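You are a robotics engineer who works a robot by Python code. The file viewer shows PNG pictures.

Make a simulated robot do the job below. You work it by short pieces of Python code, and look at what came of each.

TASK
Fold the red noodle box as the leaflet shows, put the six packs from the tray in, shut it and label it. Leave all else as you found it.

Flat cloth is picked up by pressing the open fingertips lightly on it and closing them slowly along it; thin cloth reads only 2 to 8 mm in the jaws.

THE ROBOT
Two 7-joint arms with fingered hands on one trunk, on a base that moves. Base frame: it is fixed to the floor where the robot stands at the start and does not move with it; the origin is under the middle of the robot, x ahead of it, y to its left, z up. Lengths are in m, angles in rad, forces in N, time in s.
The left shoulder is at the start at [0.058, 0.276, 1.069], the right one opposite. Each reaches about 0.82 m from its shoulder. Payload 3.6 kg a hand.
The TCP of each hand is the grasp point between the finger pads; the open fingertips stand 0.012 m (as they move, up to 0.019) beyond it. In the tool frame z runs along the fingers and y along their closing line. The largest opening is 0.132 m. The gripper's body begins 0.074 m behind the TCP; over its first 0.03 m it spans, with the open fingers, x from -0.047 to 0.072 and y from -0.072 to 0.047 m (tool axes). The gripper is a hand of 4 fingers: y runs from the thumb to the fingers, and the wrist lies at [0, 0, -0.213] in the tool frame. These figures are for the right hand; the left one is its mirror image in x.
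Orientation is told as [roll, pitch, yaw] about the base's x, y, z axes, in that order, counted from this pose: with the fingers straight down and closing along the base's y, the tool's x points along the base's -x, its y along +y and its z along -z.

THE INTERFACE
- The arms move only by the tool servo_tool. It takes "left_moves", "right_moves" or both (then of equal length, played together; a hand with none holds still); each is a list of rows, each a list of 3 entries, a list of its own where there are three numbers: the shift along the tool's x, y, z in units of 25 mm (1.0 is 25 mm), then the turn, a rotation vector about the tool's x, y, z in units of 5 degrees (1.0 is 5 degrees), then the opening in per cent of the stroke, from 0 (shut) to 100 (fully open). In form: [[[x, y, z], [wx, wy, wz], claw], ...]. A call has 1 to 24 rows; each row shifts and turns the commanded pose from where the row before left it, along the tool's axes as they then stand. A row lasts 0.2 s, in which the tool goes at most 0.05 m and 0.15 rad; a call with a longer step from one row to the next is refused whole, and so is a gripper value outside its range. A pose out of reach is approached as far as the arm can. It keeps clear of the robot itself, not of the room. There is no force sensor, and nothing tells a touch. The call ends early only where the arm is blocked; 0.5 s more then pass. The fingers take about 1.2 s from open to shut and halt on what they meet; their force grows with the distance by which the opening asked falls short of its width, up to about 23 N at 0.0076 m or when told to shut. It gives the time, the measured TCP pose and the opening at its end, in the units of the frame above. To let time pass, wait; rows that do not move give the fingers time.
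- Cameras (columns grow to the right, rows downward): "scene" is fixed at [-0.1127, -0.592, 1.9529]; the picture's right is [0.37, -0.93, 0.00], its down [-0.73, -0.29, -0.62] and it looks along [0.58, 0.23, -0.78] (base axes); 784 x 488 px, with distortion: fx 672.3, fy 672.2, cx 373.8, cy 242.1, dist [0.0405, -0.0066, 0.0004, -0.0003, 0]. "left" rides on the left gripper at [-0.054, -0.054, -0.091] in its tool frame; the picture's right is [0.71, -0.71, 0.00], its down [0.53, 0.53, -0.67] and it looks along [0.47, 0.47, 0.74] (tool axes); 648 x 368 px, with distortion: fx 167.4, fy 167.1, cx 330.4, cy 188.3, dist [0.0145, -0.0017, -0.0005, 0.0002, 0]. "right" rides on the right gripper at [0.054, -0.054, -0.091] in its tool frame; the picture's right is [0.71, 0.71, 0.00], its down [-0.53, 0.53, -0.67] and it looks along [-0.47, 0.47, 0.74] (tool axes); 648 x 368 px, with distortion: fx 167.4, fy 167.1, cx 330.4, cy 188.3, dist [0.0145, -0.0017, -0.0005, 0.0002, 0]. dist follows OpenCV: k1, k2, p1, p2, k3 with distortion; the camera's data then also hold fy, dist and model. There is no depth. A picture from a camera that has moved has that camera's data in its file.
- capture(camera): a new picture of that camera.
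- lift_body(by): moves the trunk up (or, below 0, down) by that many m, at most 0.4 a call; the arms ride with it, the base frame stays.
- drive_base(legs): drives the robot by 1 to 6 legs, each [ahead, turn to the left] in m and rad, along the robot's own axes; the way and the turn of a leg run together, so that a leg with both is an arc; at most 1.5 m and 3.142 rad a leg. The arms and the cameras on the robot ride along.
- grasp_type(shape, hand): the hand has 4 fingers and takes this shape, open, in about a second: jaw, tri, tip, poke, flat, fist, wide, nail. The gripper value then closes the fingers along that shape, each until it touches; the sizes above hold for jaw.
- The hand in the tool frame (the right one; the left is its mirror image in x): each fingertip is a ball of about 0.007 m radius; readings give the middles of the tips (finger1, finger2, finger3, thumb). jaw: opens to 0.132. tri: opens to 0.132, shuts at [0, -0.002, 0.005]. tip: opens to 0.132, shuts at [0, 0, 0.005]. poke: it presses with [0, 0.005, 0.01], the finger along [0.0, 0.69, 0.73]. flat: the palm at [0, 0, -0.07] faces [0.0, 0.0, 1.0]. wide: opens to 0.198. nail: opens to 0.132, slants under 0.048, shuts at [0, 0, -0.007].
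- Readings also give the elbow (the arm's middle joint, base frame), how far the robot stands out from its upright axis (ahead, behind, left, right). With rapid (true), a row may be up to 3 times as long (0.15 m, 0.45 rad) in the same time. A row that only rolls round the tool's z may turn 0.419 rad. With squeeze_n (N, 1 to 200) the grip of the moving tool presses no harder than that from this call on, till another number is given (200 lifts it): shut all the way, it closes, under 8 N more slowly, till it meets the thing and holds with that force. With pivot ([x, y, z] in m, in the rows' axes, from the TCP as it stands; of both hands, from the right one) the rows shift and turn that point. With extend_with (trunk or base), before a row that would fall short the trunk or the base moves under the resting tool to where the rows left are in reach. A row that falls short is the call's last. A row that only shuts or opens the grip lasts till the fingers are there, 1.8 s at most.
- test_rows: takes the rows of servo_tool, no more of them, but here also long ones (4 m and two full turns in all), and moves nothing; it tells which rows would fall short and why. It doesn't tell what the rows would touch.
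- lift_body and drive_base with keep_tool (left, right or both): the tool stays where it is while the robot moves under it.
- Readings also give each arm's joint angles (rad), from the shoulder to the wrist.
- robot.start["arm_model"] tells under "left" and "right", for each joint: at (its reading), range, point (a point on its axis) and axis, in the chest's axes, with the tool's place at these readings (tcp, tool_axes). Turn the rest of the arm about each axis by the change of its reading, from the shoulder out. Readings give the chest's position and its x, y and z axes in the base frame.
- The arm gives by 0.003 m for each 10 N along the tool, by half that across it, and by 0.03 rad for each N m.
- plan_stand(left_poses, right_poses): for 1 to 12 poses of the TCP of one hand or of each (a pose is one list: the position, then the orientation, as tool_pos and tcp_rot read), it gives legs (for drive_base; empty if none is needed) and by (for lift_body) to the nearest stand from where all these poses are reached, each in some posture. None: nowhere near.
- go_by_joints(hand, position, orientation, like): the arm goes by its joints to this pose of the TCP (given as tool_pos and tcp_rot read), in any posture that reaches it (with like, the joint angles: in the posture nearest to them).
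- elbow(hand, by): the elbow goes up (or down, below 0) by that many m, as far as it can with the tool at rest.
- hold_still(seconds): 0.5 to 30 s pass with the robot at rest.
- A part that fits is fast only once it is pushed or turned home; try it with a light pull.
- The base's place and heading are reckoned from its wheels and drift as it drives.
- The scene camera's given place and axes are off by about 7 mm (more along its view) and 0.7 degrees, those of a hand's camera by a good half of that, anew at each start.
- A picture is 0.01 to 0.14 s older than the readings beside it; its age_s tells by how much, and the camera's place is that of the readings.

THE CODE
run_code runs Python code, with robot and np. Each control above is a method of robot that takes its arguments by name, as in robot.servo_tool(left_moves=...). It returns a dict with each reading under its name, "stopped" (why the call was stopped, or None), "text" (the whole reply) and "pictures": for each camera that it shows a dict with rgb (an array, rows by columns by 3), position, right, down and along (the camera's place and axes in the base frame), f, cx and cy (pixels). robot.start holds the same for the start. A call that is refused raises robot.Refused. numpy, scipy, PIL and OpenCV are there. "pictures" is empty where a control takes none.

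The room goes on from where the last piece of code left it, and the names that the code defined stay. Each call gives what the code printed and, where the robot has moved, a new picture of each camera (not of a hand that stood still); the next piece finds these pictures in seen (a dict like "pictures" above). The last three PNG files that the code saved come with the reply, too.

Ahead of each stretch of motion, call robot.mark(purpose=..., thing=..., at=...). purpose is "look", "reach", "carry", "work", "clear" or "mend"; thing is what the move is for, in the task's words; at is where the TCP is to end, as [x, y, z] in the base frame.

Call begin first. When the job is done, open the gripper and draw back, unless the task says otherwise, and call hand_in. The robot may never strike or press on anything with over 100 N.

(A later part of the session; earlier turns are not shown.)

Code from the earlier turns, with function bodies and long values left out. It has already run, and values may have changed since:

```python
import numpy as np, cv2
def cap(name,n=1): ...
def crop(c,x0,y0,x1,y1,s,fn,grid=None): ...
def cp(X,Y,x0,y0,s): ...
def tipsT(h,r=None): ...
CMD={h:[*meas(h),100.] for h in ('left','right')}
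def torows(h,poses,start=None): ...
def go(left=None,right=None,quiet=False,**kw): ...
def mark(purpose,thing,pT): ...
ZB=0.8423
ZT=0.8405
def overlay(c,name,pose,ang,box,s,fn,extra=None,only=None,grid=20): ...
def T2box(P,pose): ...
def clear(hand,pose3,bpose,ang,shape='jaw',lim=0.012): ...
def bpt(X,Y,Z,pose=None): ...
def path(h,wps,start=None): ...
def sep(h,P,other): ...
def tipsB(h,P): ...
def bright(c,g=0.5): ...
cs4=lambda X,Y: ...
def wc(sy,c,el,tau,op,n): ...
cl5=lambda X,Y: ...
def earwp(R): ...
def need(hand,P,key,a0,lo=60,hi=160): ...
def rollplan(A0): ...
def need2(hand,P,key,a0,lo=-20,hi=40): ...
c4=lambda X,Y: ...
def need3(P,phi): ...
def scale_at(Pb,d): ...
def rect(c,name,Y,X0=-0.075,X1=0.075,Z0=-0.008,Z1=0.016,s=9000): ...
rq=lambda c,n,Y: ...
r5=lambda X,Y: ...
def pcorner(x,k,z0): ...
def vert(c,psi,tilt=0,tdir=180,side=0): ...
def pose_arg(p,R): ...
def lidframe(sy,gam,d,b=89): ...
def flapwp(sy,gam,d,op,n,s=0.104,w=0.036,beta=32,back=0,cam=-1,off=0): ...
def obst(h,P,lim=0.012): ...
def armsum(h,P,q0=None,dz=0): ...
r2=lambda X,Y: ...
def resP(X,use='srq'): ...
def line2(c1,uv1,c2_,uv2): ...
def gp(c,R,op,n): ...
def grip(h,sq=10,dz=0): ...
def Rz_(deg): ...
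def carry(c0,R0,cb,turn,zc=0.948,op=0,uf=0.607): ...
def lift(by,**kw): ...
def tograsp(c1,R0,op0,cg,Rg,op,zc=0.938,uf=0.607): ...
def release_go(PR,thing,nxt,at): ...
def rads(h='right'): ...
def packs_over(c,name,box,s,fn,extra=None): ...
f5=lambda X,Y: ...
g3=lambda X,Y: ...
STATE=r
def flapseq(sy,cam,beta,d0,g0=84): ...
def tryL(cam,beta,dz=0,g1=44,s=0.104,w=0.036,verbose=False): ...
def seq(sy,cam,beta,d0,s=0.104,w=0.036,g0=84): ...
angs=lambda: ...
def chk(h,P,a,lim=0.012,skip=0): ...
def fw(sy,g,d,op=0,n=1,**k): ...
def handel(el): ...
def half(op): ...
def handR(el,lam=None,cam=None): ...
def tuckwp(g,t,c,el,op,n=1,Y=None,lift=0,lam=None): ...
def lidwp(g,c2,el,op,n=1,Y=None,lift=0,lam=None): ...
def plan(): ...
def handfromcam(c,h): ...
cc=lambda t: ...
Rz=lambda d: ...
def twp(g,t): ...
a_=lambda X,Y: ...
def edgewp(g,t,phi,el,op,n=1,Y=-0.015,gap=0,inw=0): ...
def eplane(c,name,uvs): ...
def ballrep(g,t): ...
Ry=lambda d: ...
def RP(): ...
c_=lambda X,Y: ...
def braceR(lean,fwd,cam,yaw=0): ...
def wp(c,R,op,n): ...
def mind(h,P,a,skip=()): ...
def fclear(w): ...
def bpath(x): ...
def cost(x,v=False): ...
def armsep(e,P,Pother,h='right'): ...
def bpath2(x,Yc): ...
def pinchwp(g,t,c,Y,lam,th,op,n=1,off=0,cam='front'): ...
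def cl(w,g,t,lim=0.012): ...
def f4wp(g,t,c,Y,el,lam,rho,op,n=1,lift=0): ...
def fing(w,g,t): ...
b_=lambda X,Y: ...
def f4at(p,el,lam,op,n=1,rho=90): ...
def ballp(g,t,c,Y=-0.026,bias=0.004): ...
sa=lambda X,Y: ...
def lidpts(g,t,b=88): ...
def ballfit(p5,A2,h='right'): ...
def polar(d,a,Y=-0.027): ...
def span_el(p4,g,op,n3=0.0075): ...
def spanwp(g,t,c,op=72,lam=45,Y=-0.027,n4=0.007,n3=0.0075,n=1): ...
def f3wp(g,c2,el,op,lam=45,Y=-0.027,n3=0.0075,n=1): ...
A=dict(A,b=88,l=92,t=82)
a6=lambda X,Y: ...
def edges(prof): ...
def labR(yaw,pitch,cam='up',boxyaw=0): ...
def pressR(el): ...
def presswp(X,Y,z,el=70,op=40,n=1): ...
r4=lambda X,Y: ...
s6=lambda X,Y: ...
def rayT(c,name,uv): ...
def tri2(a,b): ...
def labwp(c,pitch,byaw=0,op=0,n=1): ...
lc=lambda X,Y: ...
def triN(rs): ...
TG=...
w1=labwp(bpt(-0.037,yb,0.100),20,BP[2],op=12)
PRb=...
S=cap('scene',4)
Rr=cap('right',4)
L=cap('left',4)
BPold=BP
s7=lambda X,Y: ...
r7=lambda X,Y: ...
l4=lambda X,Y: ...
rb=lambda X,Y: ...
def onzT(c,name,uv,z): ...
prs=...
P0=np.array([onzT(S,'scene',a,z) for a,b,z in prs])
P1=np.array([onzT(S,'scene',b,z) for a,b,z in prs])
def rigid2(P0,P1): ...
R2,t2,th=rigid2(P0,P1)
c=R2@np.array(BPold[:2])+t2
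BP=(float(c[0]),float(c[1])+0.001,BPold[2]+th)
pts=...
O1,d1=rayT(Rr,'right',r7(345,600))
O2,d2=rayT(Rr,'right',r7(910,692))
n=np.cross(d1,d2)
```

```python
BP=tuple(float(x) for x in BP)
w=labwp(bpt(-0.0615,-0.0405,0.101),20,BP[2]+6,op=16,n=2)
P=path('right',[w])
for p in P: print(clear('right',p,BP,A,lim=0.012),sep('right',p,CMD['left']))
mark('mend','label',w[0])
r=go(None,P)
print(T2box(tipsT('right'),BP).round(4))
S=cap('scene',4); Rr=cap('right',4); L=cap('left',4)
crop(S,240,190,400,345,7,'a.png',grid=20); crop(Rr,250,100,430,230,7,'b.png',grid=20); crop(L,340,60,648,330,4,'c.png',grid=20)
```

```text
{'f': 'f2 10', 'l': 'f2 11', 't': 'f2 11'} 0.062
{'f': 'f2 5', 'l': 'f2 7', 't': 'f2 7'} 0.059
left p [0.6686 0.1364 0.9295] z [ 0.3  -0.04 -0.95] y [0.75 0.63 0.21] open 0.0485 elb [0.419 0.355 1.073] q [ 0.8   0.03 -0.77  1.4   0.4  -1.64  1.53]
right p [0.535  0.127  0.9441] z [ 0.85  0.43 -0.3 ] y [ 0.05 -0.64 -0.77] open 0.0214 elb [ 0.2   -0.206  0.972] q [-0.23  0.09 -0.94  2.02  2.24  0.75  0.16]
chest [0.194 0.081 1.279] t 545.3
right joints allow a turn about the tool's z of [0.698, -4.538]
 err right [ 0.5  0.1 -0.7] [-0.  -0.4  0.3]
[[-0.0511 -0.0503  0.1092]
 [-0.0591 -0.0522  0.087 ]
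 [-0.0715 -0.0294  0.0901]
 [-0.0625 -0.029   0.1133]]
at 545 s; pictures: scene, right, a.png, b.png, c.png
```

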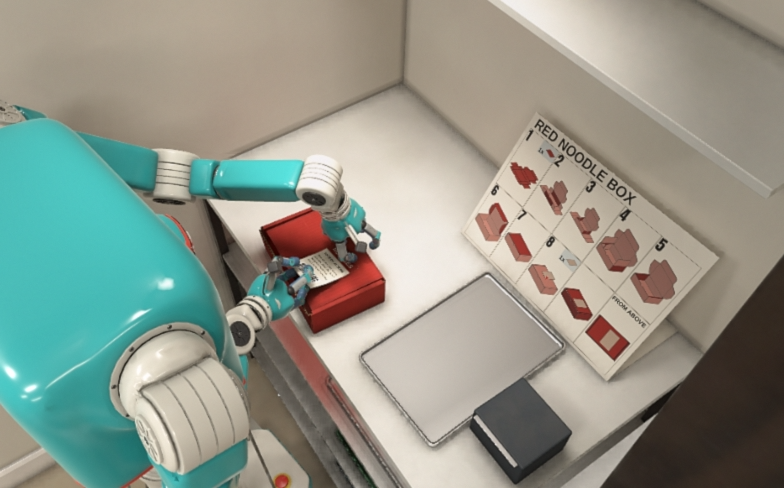

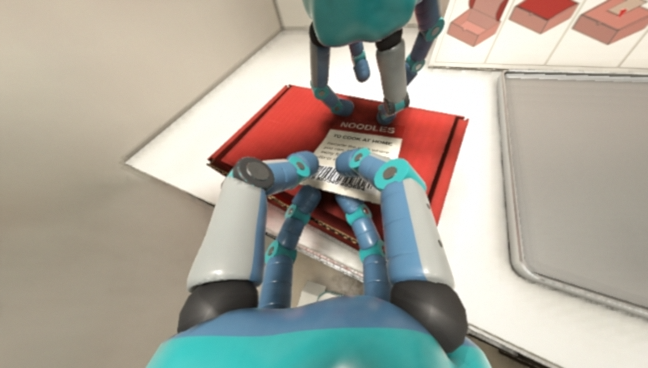

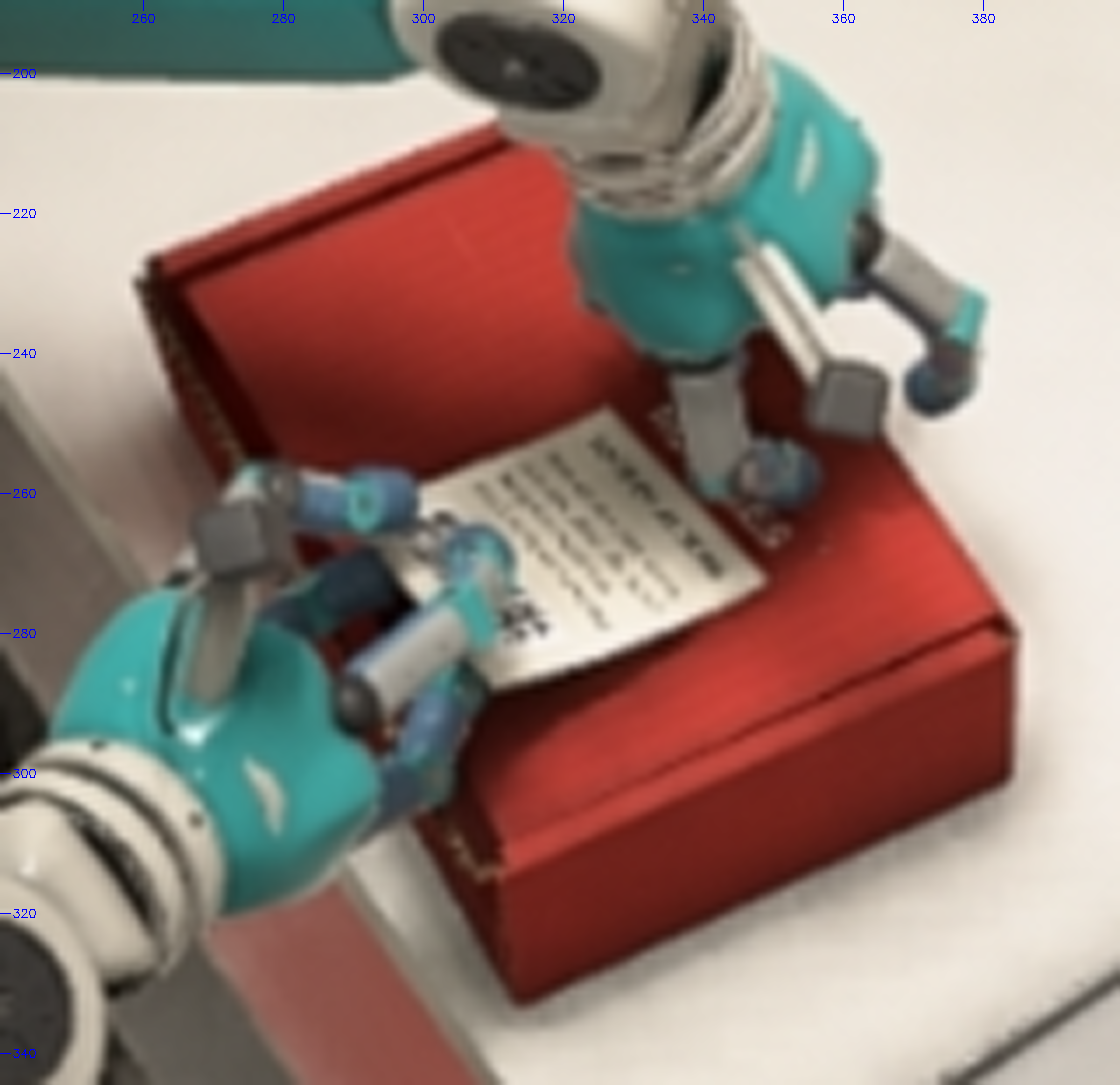

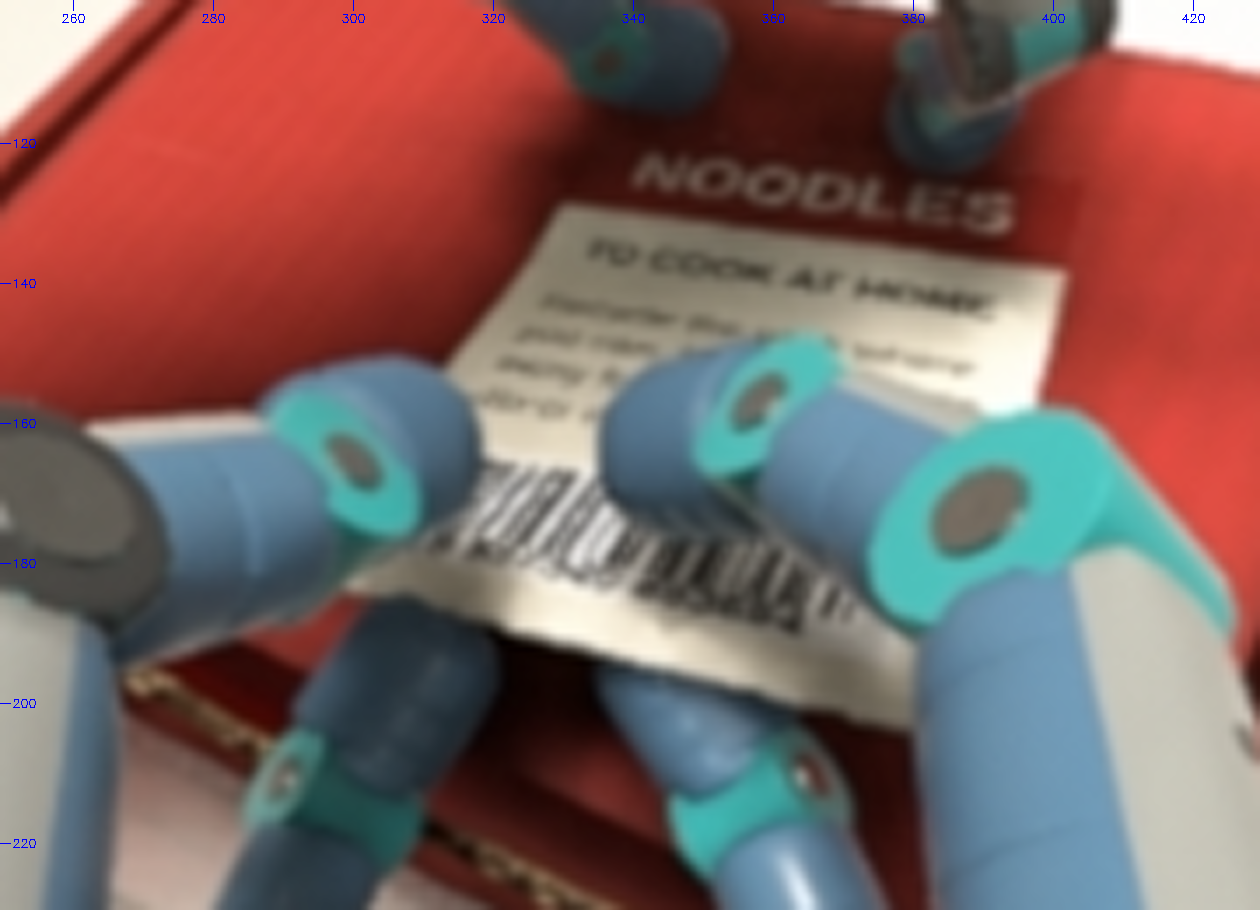

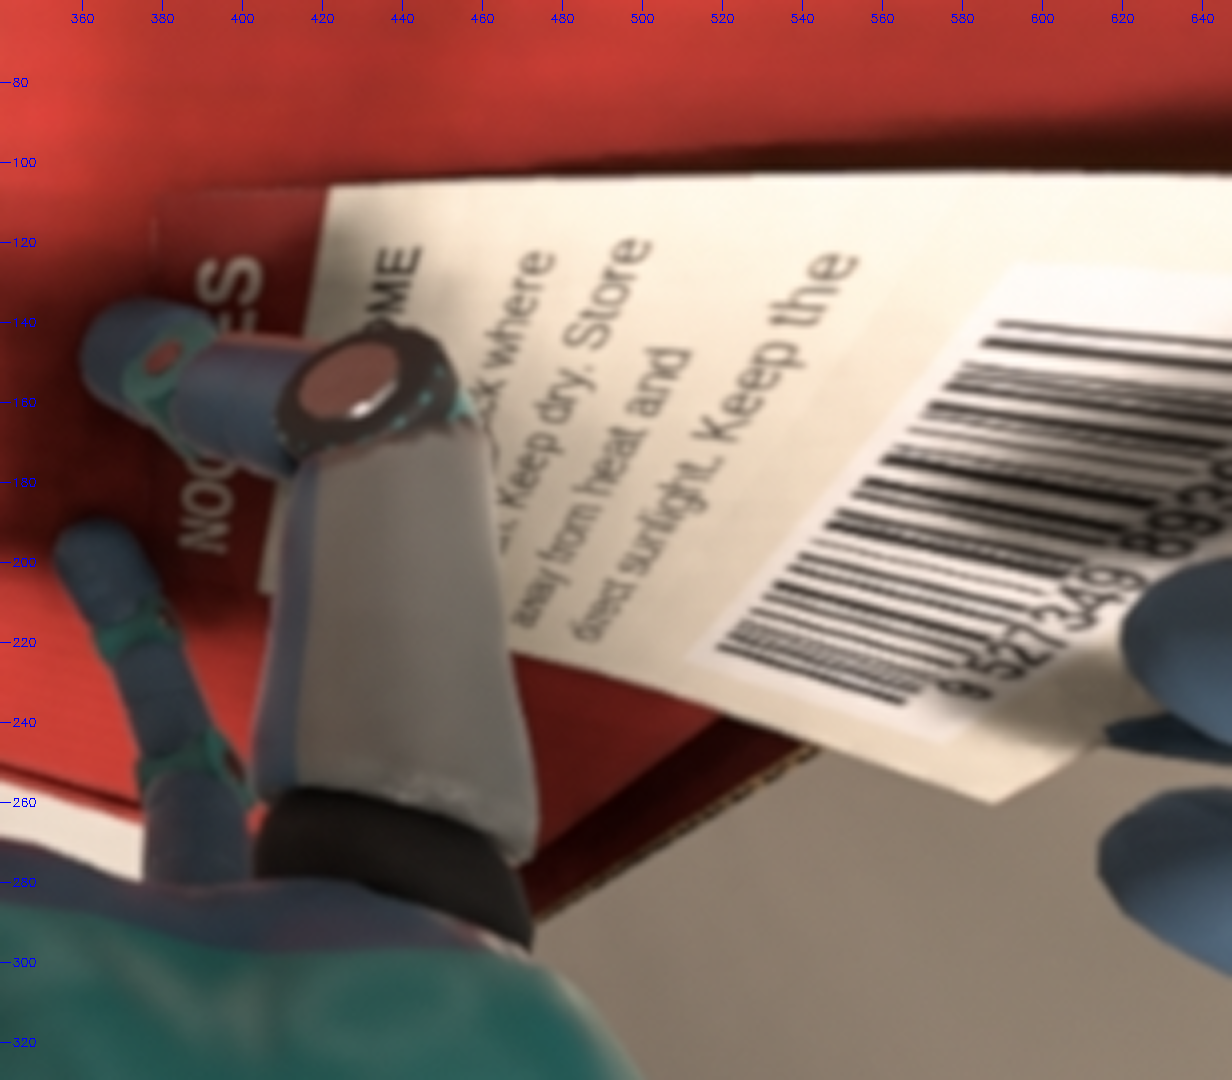

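```python
w=labwp(bpt(-0.052,-0.036,0.0995),20,BP[2]+2,op=16,n=2)
P=path('right',[w])
for p in P: print(clear('right',p,BP,A,lim=0.012),sep('right',p,CMD['left']))
mark('mend','label',w[0])
r=go(None,P)
print(T2box(tipsT('right'),BP).round(4))
S=cap('scene',4); Rr=cap('right',4); L=cap('left',4)
crop(S,240,190,400,345,7,'a.png',grid=20); crop(Rr,250,100,430,230,7,'b.png',grid=20); crop(L,340,60,648,330,4,'c.png',grid=20)
```

```text
{'f': 'f2 4', 'l': 'f2 5', 't': 'f2 5'} 0.055
{'f': 'f2 3', 'l': 'f2 4', 't': 'f2 4'} 0.051
left p [0.6685 0.1364 0.9298] z [ 0.3  -0.04 -0.95] y [0.75 0.63 0.21] open 0.0466 elb [0.414 0.352 1.073] q [ 0.8   0.03 -0.77  1.4   0.4  -1.64  1.53]
right p [0.5445 0.1304 0.9421] z [ 0.88  0.37 -0.3 ] y [ 0.   -0.64 -0.77] open 0.0213 elb [ 0.197 -0.186  0.972] q [-0.24  0.02 -0.92  1.96  2.16  0.77  0.2 ]
chest [0.194 0.081 1.279] t 546.1
right joints allow a turn about the tool's z of [0.524, -4.363]
 err right [ 0.3 -0.3 -1.2] [ 0.1 -0.3  0.1]
[[-0.0426 -0.047   0.1071]
 [-0.0506 -0.0482  0.085 ]
 [-0.0606 -0.0252  0.0887]
 [-0.0523 -0.0249  0.1113]]
at 546 s; pictures: scene, right, a.png, b.png, c.png
```

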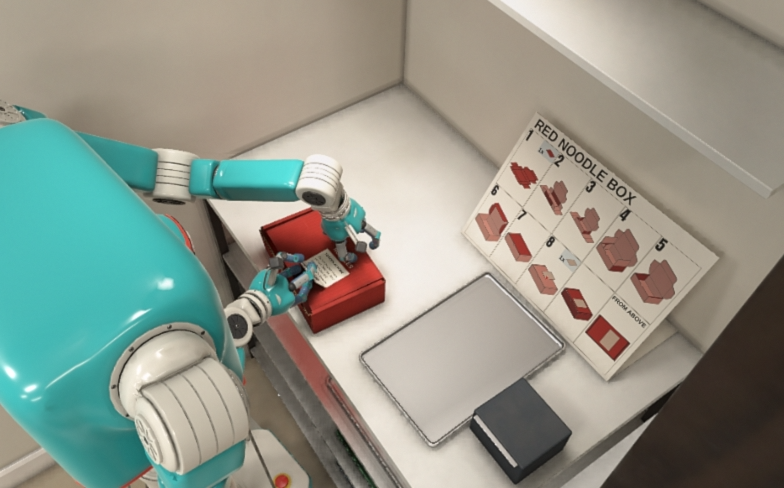

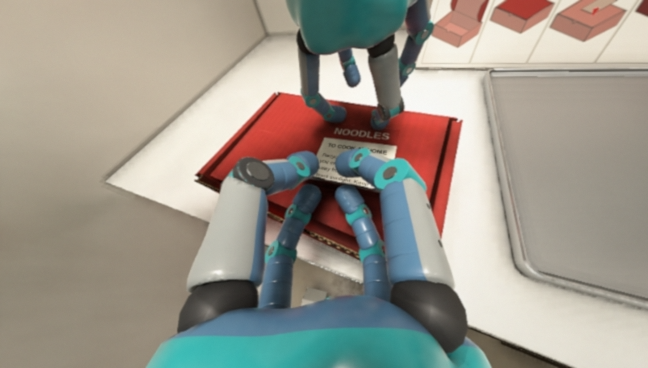

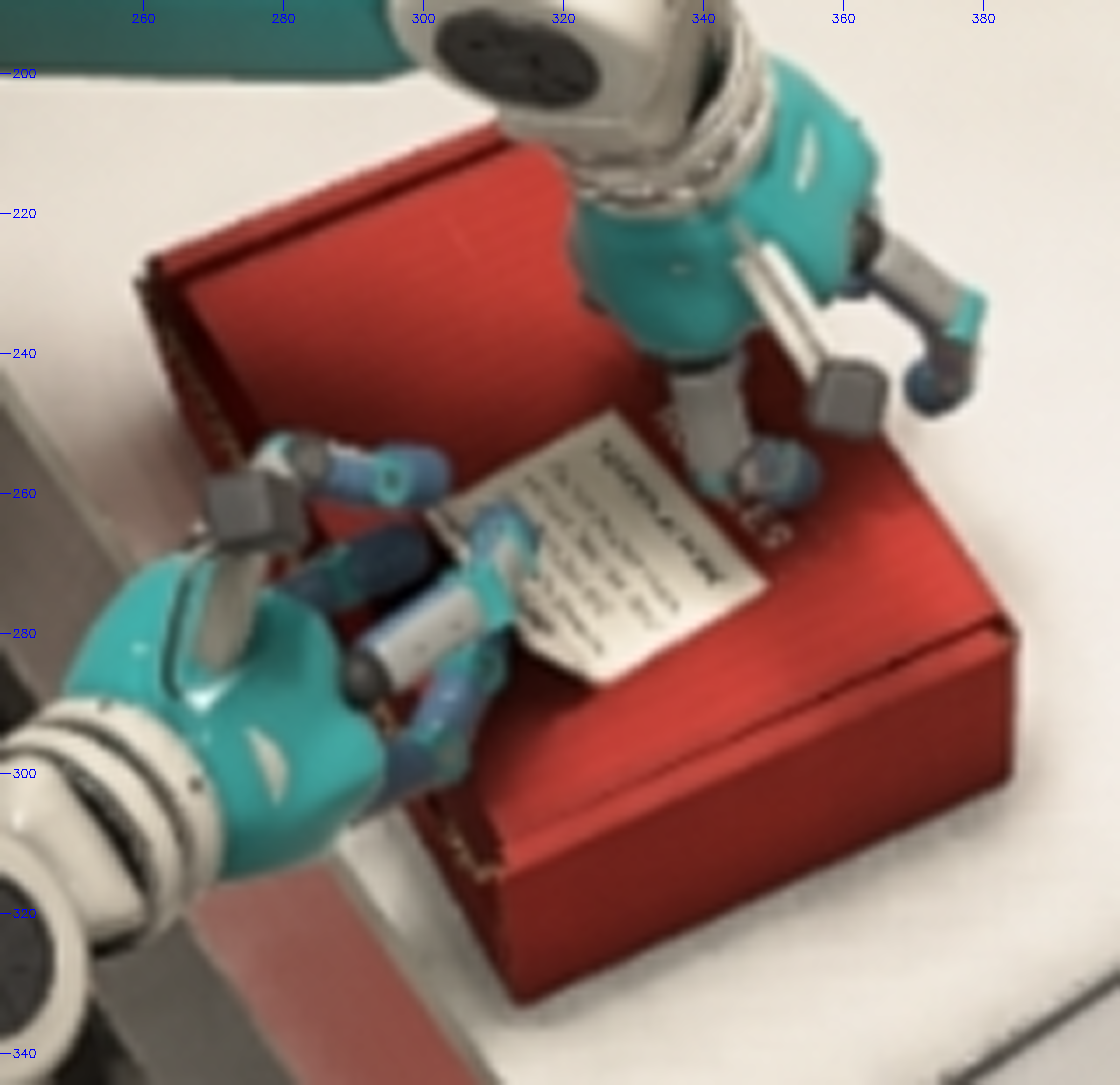

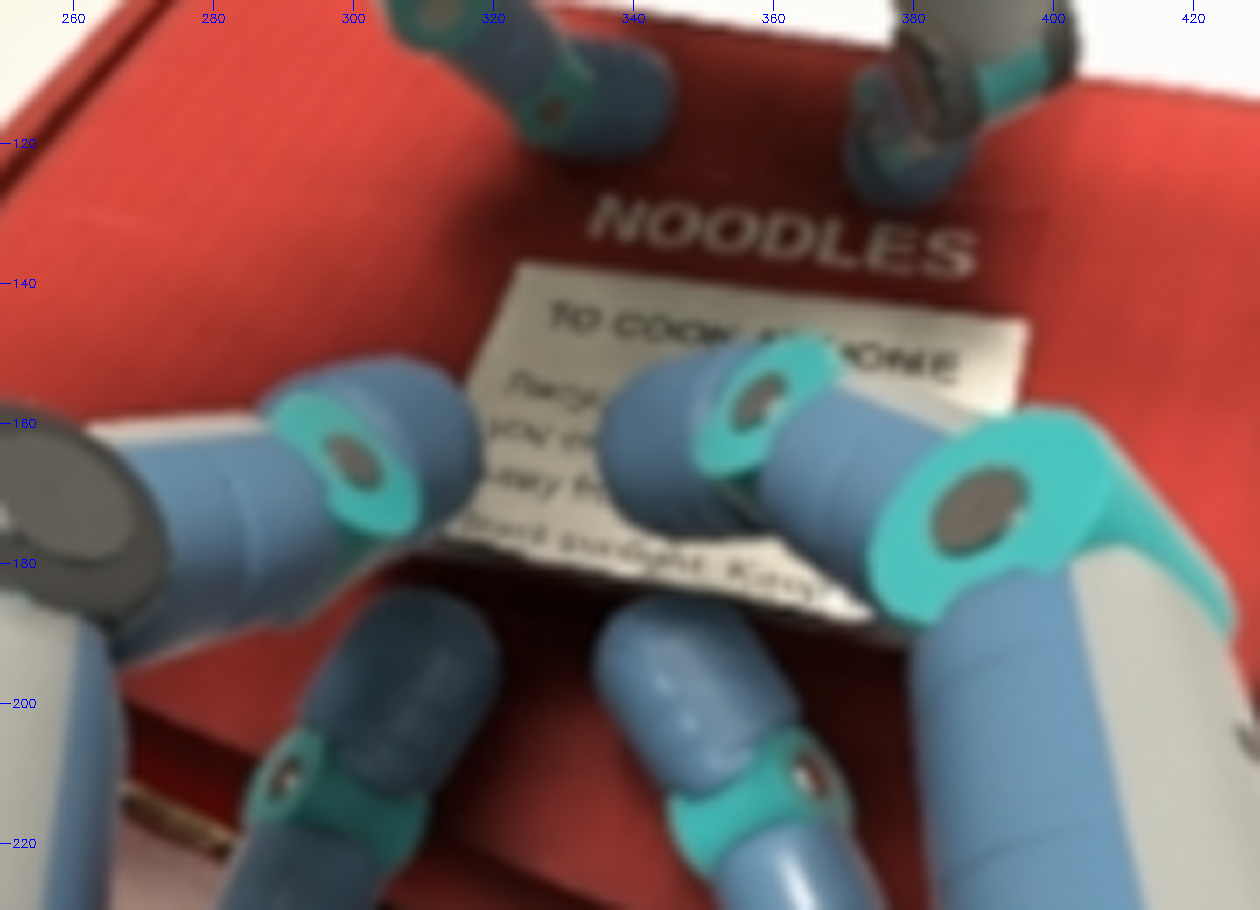

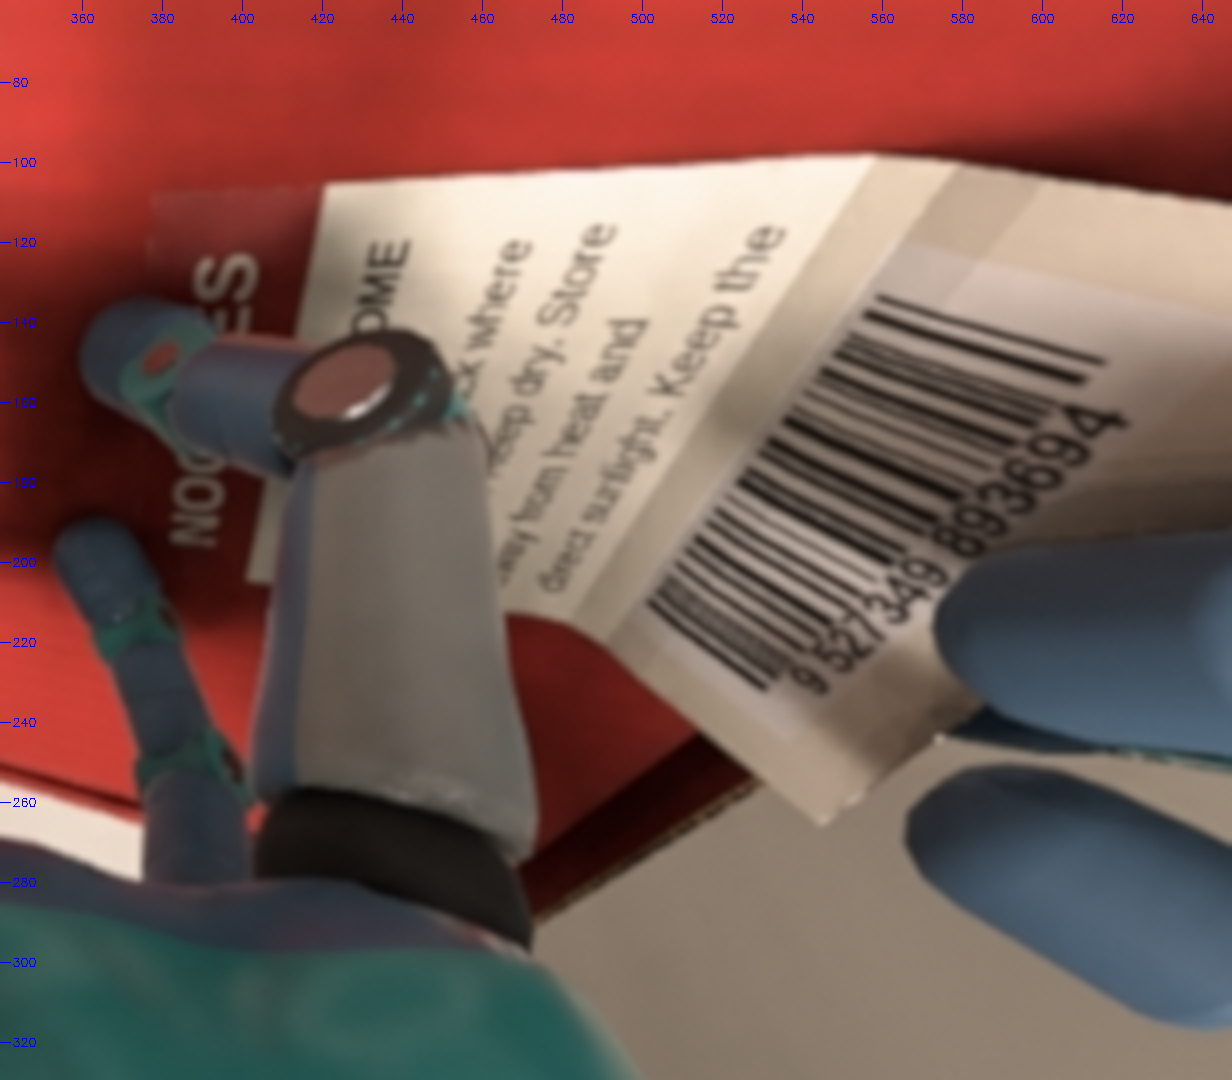

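```python
pts={'bandL':[(S,'scene',s7(612,410)),(Rr,'right',r7(518,262)),(L,'left',l4(248,580))],'bandR':[(S,'scene',s7(768,582)),(Rr,'right',r7(1028,322)),(L,'left',l4(326,183))],
'kinkR':[(S,'scene',s7(597,683)),(L,'left',l4(900,157))],'nearL':[(S,'scene',s7(425,512)),(L,'left',l4(825,825))]}
for k,v in pts.items():
    p,e=triN([rayT(*x) for x in v]); print(k,T2box(p,BP).round(4),round(e,4))
O1,d1=rayT(Rr,'right',r7(440,540)); O2,d2=rayT(Rr,'right',r7(870,620)); n=np.cross(d1,d2)
for nm,(O,d) in (('nearL',rayT(L,'left',l4(825,825))),('edge',rayT(L,'left',l4(950,730))),('nearR',rayT(S,'scene',s7(515,640)))): print(nm,T2box(O+d*((O1-O)@n)/(d@n),BP).round(4))
print('farR',T2box(onzT(L,'left',l4(153,195),ZB+0.067),BP).round(4))
crop(S,285,245,345,300,16,'a.png',grid=10); crop(bright(Rr) if 0 else Rr,290,160,400,215,11,'b.png',grid=10); crop(L,500,100,648,300,5.5,'c.png',grid=20)
```

```text
bandL [0.0171 0.0088 0.066 ] 0.0016
bandR [ 0.0272 -0.0674  0.0665] 0.0016
kinkR [-0.028  -0.074   0.0677] 0.001
nearL [-0.0487 -0.0149  0.1025] 0.0092
nearL [-0.0566  0.0019  0.1001]
edge [-0.0534 -0.0206  0.1   ]
nearR [-0.051  -0.0802  0.1101]
farR [ 0.0498 -0.0632  0.067 ]
at 546 s; pictures: a.png, b.png, c.png
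```

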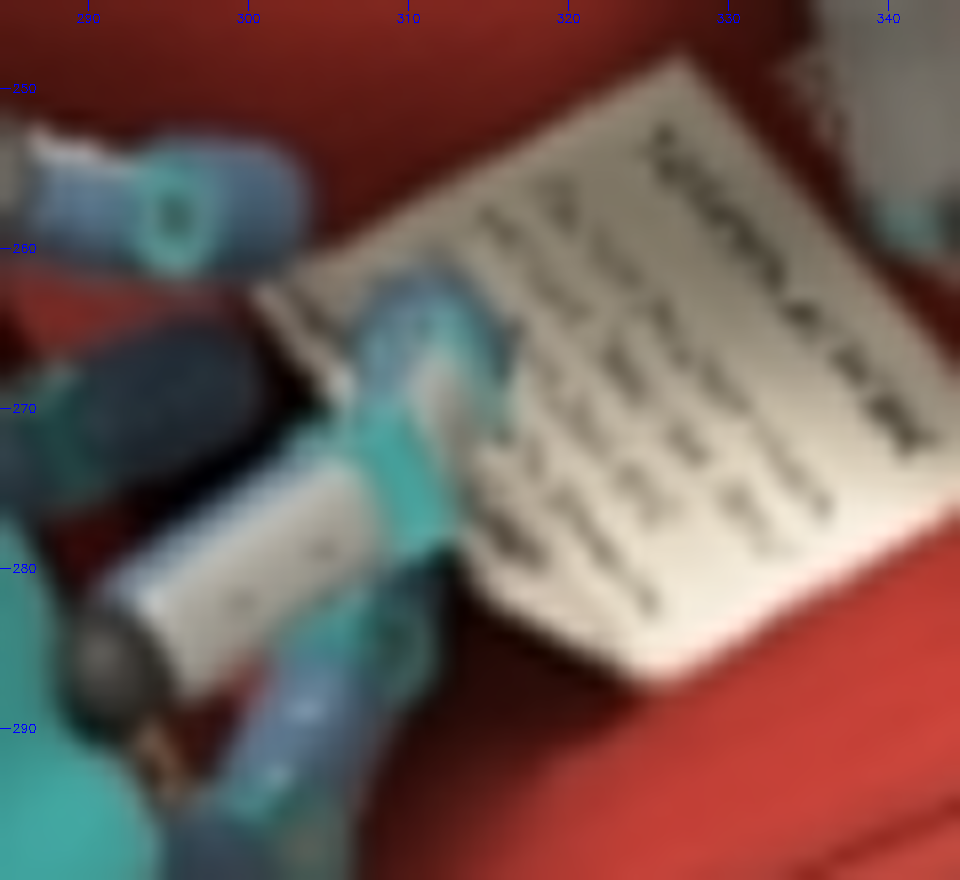

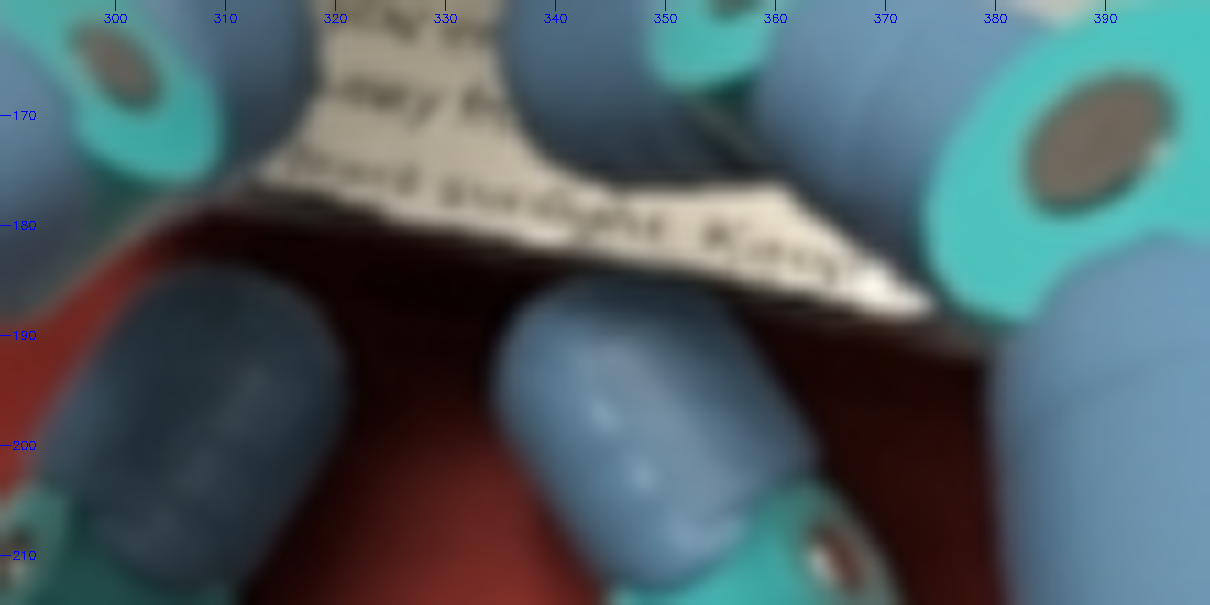

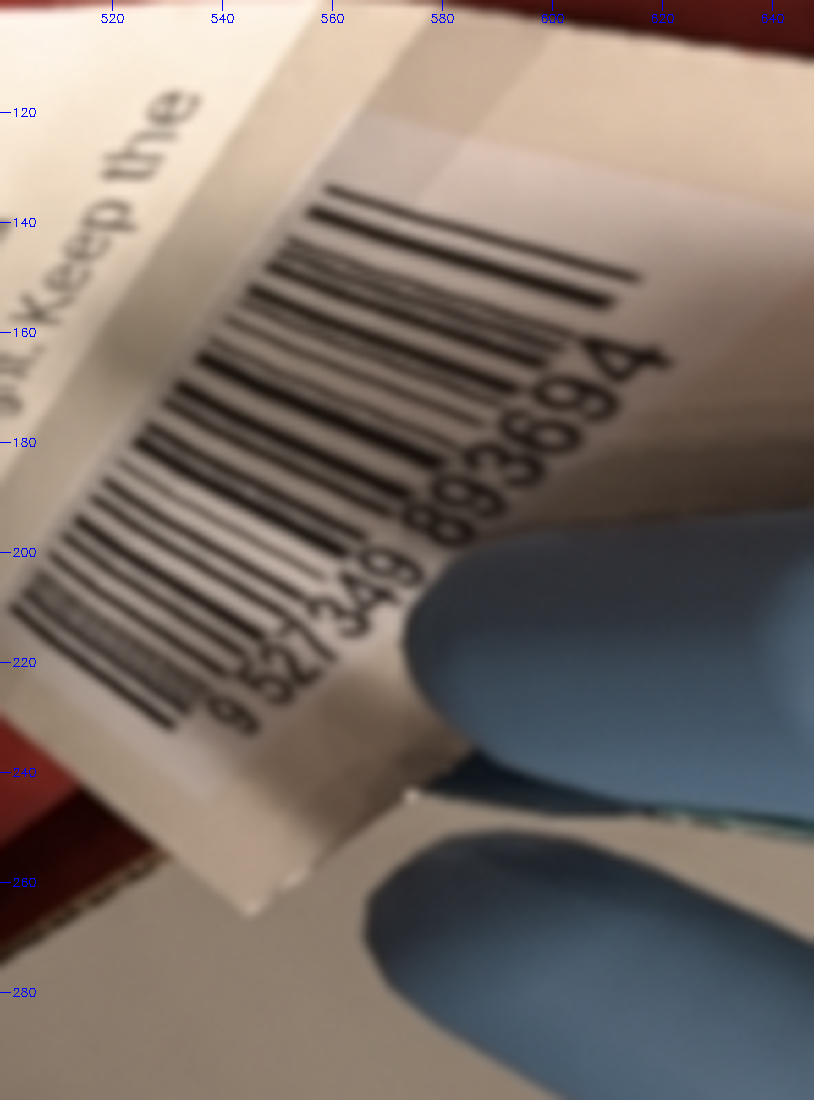

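```python
w=labwp(bpt(-0.0478,-0.0395,0.0905),44,BP[2]+7.5,op=16,n=4)
P=path('right',[w])
for p in P: print(clear('right',p,BP,A,lim=0.012),sep('right',p,CMD['left']),tipsB('right',p)[1].round(4))
armsum('right',P); t=robot.test_rows(right_moves=torows('right',P)); print(t['text'][:200])
if 'every row is in reach' in t['text'] and sep('right',P[-1],CMD['left'])>0.008:
    mark('mend','label',w[0])
    r=go(None,P)
    print(T2box(tipsT('right'),BP).round(4))
    S=cap('scene',4); Rr=cap('right',4); L=cap('left',4)
    crop(S,240,190,400,345,7,'a.png',grid=20); crop(Rr,250,100,430,230,7,'b.png',grid=20); crop(L,340,60,648,330,4,'c.png',grid=20)
```

```text
{'f': 'f2 4', 'l': 'f2 3', 't': 'f2 3'} 0.048 [-0.0509 -0.0482  0.0838]
{'f': 'f2 5', 'l': 'f2 3', 't': 'f2 3'} 0.046 [-0.051  -0.0492  0.0817]
{'f': 'f2 7', 'l': 'f2 3', 't': 'f2 3'} 0.044 [-0.0511 -0.0502  0.0797]
{'f': 'f2 8', 'l': 'f2 2', 't': 'f2 3'} 0.038 [-0.0511 -0.0513  0.0779]
right 4 q min [-0.21  0.02 -0.91  2.01  2.37  0.86 -0.11] max [-0.08  0.03 -0.8   2.1   2.84  1.18  0.08] elbow v -0.187 -0.182 cab 0.404 end [-0.08  0.02 -0.8   2.1   2.84  1.18 -0.11] [ 0.25 -0.18  0.97]
every row is in reach
right fingertips at the last pose, as now bent (base frame): [[0.536, -0.218, 0.938], [0.521, -0.21, 0.92], [0.527, -0.187, 0.928], [0.541, -0.196, 0.945]]
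left p [0.669  0.1364 0.9293] z [ 0.3  -0.04 -0.95] y [0.75 0.63 0.21] open 0.0471 elb [0.414 0.352 1.073] q [ 0.8   0.03 -0.77  1.4   0.4  -1.64  1.53]
right p [0.5498 0.1276 0.9365] z [ 0.63  0.45 -0.63] y [-0.25 -0.65 -0.72] open 0.0213 elb [ 0.252 -0.184  0.968] q [-0.07  0.02 -0.8   2.11  2.85  1.18 -0.1 ]
chest [0.194 0.081 1.279] t 547.3
right joints allow a turn about the tool's z of [0.349, -3.142]
 err right [0.5 1.1 0.6] [0.1 0.  0.3]
[[-0.0344 -0.0476  0.0955]
 [-0.0514 -0.0504  0.0784]
 [-0.0606 -0.0286  0.0858]
 [-0.0438 -0.0263  0.103 ]]
at 547 s; pictures: scene, right, a.png, b.png, c.png
```

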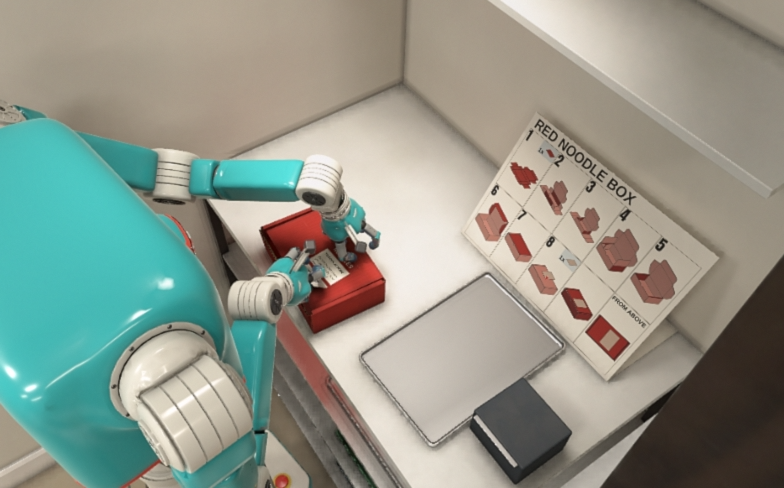

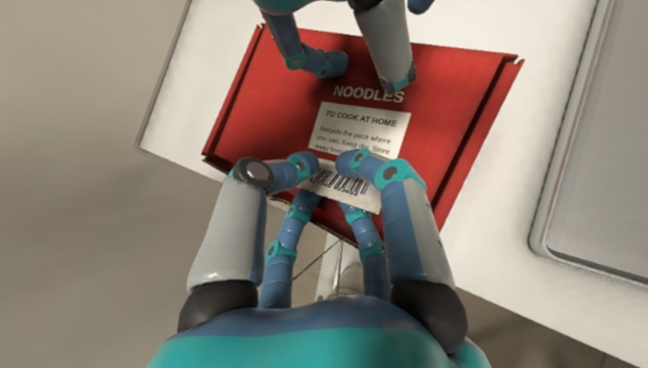

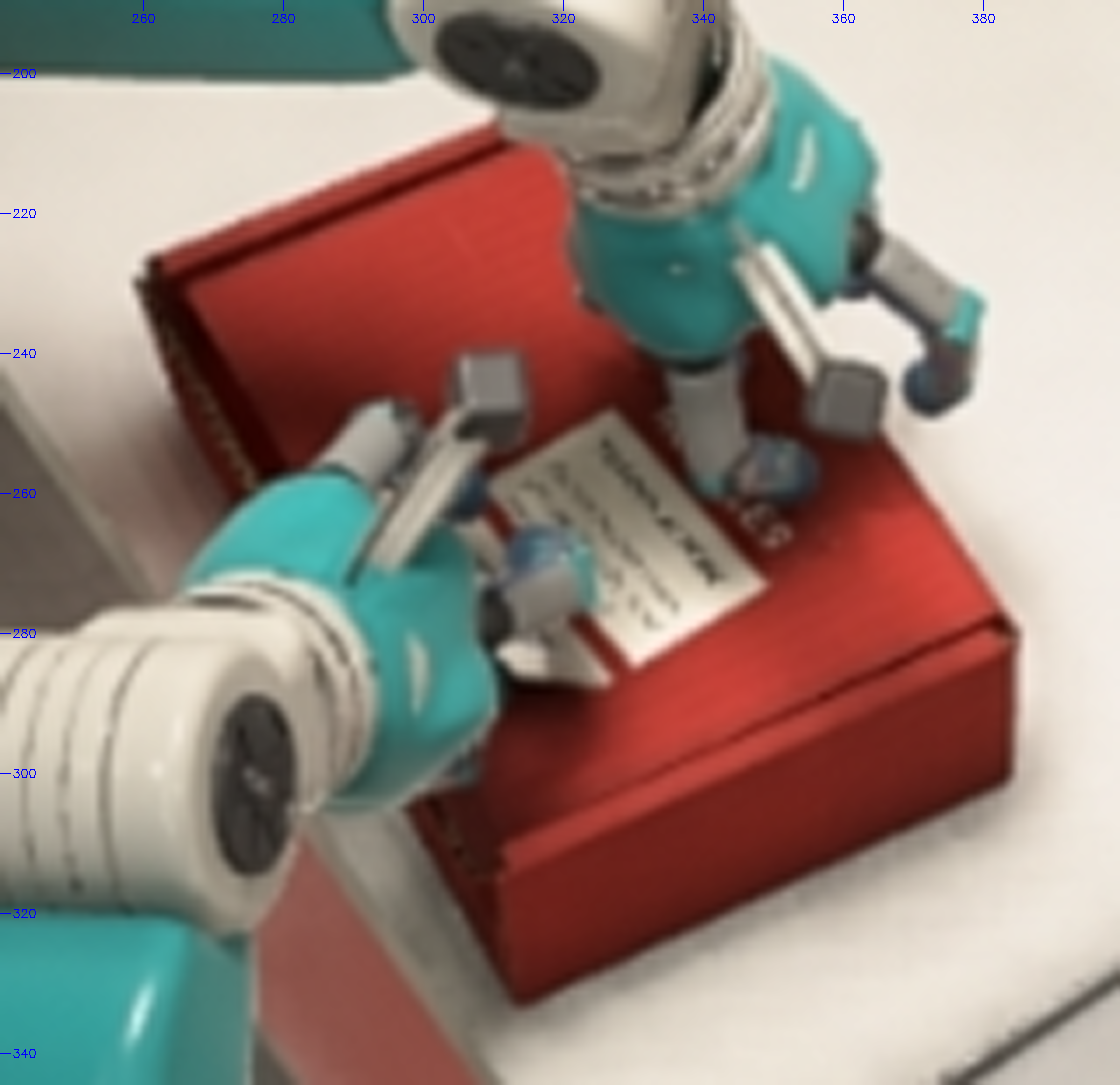

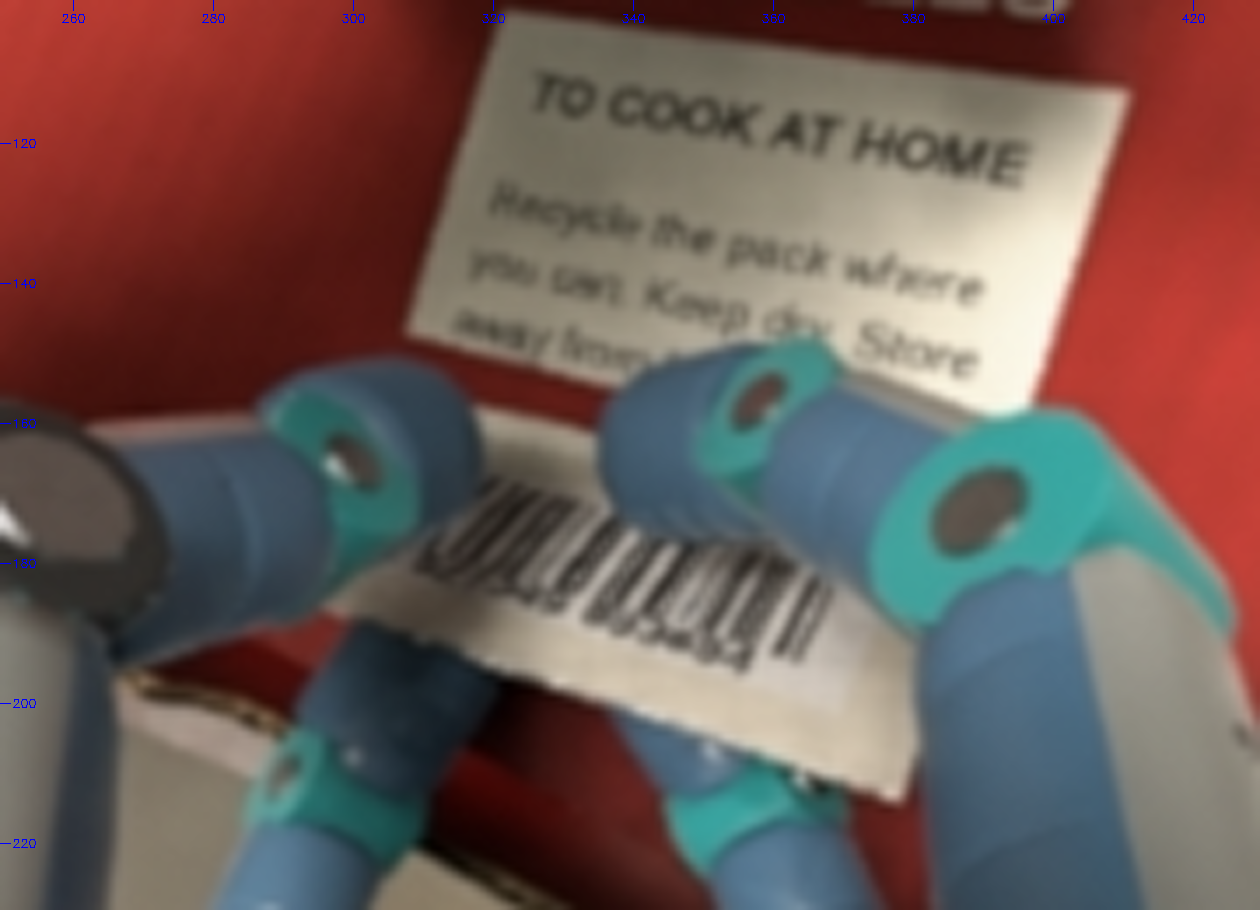

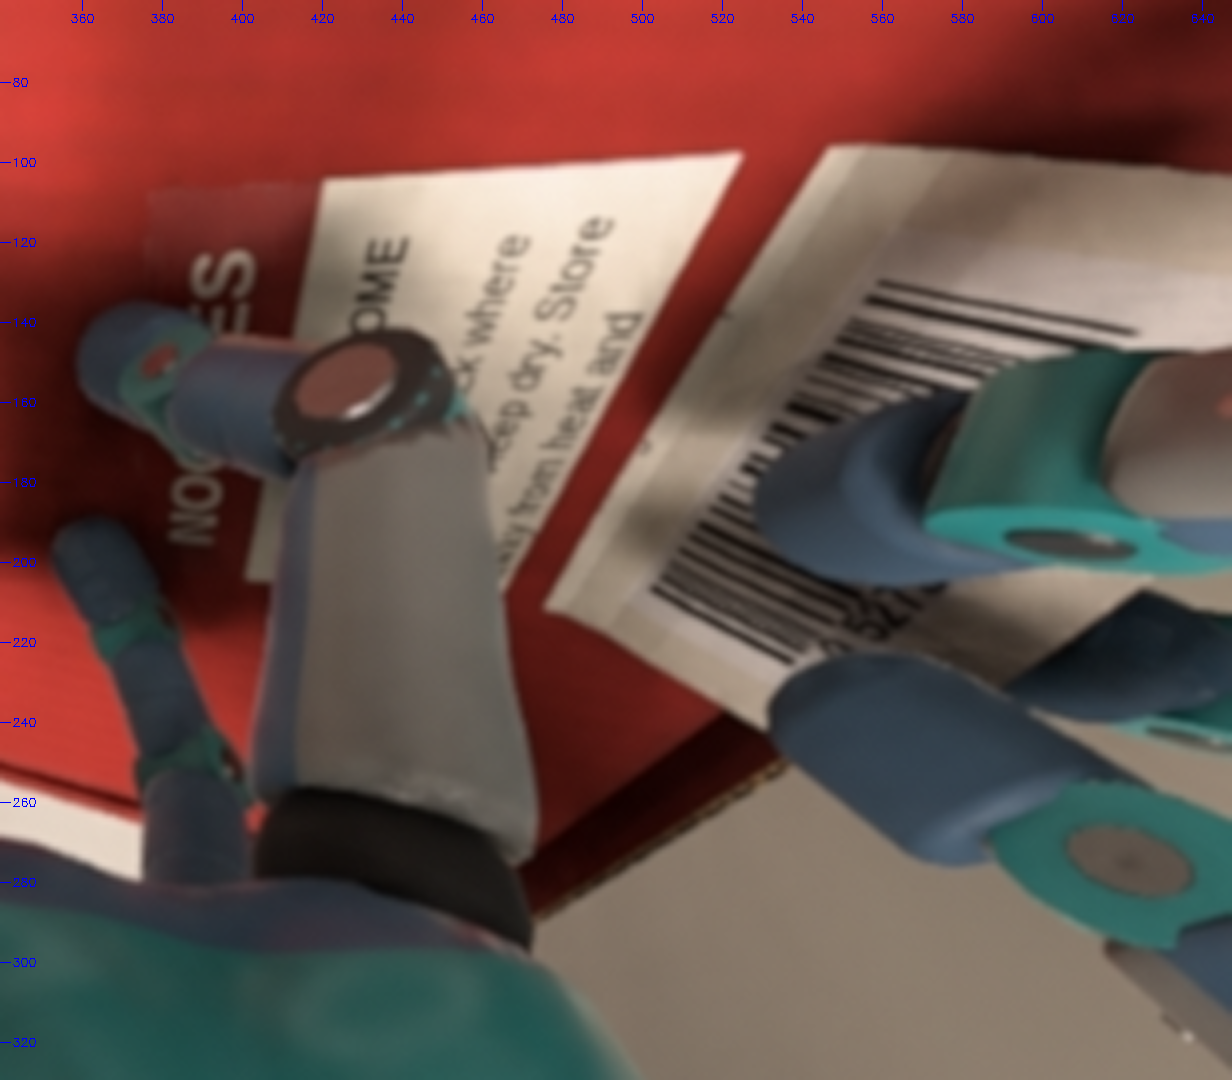

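```python
c0=CMD['right']
P=path('right',[labwp(bpt(-0.044,-0.039,0.104),40,BP[2]+7.5,n=2),labwp(bpt(-0.040,-0.0385,0.121),30,BP[2]+7.5,n=3)],start=(c0[0],c0[1],0.))
for p in P: print(clear('right',p,BP,A,lim=0.012),sep('right',p,CMD['left']))
armsum('right',P)
mark('mend','label',P[-1][0])
r=go(None,[(c0[0],c0[1],0.)],quiet=True,squeeze_n=15); print(rads(),STATE['clock'])
r=go(None,P)
print(T2box(tipsT('right'),BP).round(4))
S=cap('scene',4); Rr=cap('right',4); L=cap('left',4)
crop(S,240,190,400,345,7,'a.png',grid=20); crop(Rr,250,100,430,230,7,'b.png',grid=20); crop(L,340,60,648,330,4,'c.png',grid=20)
```

```text
{} 0.036
{} 0.033
{} 0.035
{} 0.037
{} 0.035
right 5 q min [-0.11  0.03 -0.87  2.11  2.62  1.   -0.1 ] max [-0.08  0.06 -0.81  2.13  2.82  1.16 -0.06] elbow v -0.195 -0.184 cab 0.399 end [-0.11  0.06 -0.87  2.12  2.62  1.   -0.06] [ 0.24 -0.2   0.97]
[0.00570351 0.00820549 0.00590762 0.00711758] 548.6
left p [0.6689 0.1374 0.9289] z [ 0.31 -0.04 -0.95] y [0.75 0.63 0.22] open 0.0472 elb [0.414 0.355 1.072] q [ 0.8   0.03 -0.77  1.4   0.4  -1.63  1.53]
right p [0.5577 0.1276 0.966 ] z [ 0.77  0.45 -0.45] y [-0.07 -0.64 -0.76] open 0.0018 elb [ 0.24  -0.196  0.968] q [-0.1   0.06 -0.87  2.12  2.62  1.   -0.06]
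chest [0.194 0.081 1.279] t 550.2
right joints allow a turn about the tool's z of [0.524, -4.189]
 err right [1.3 0.9 0.4] [-0.1 -0.4  0.1]
[[-0.0352 -0.0409  0.1242]
 [-0.0399 -0.0426  0.1165]
 [-0.0443 -0.0354  0.1188]
 [-0.0394 -0.0335  0.1263]]
at 550 s; pictures: scene, right, a.png, b.png, c.png
```

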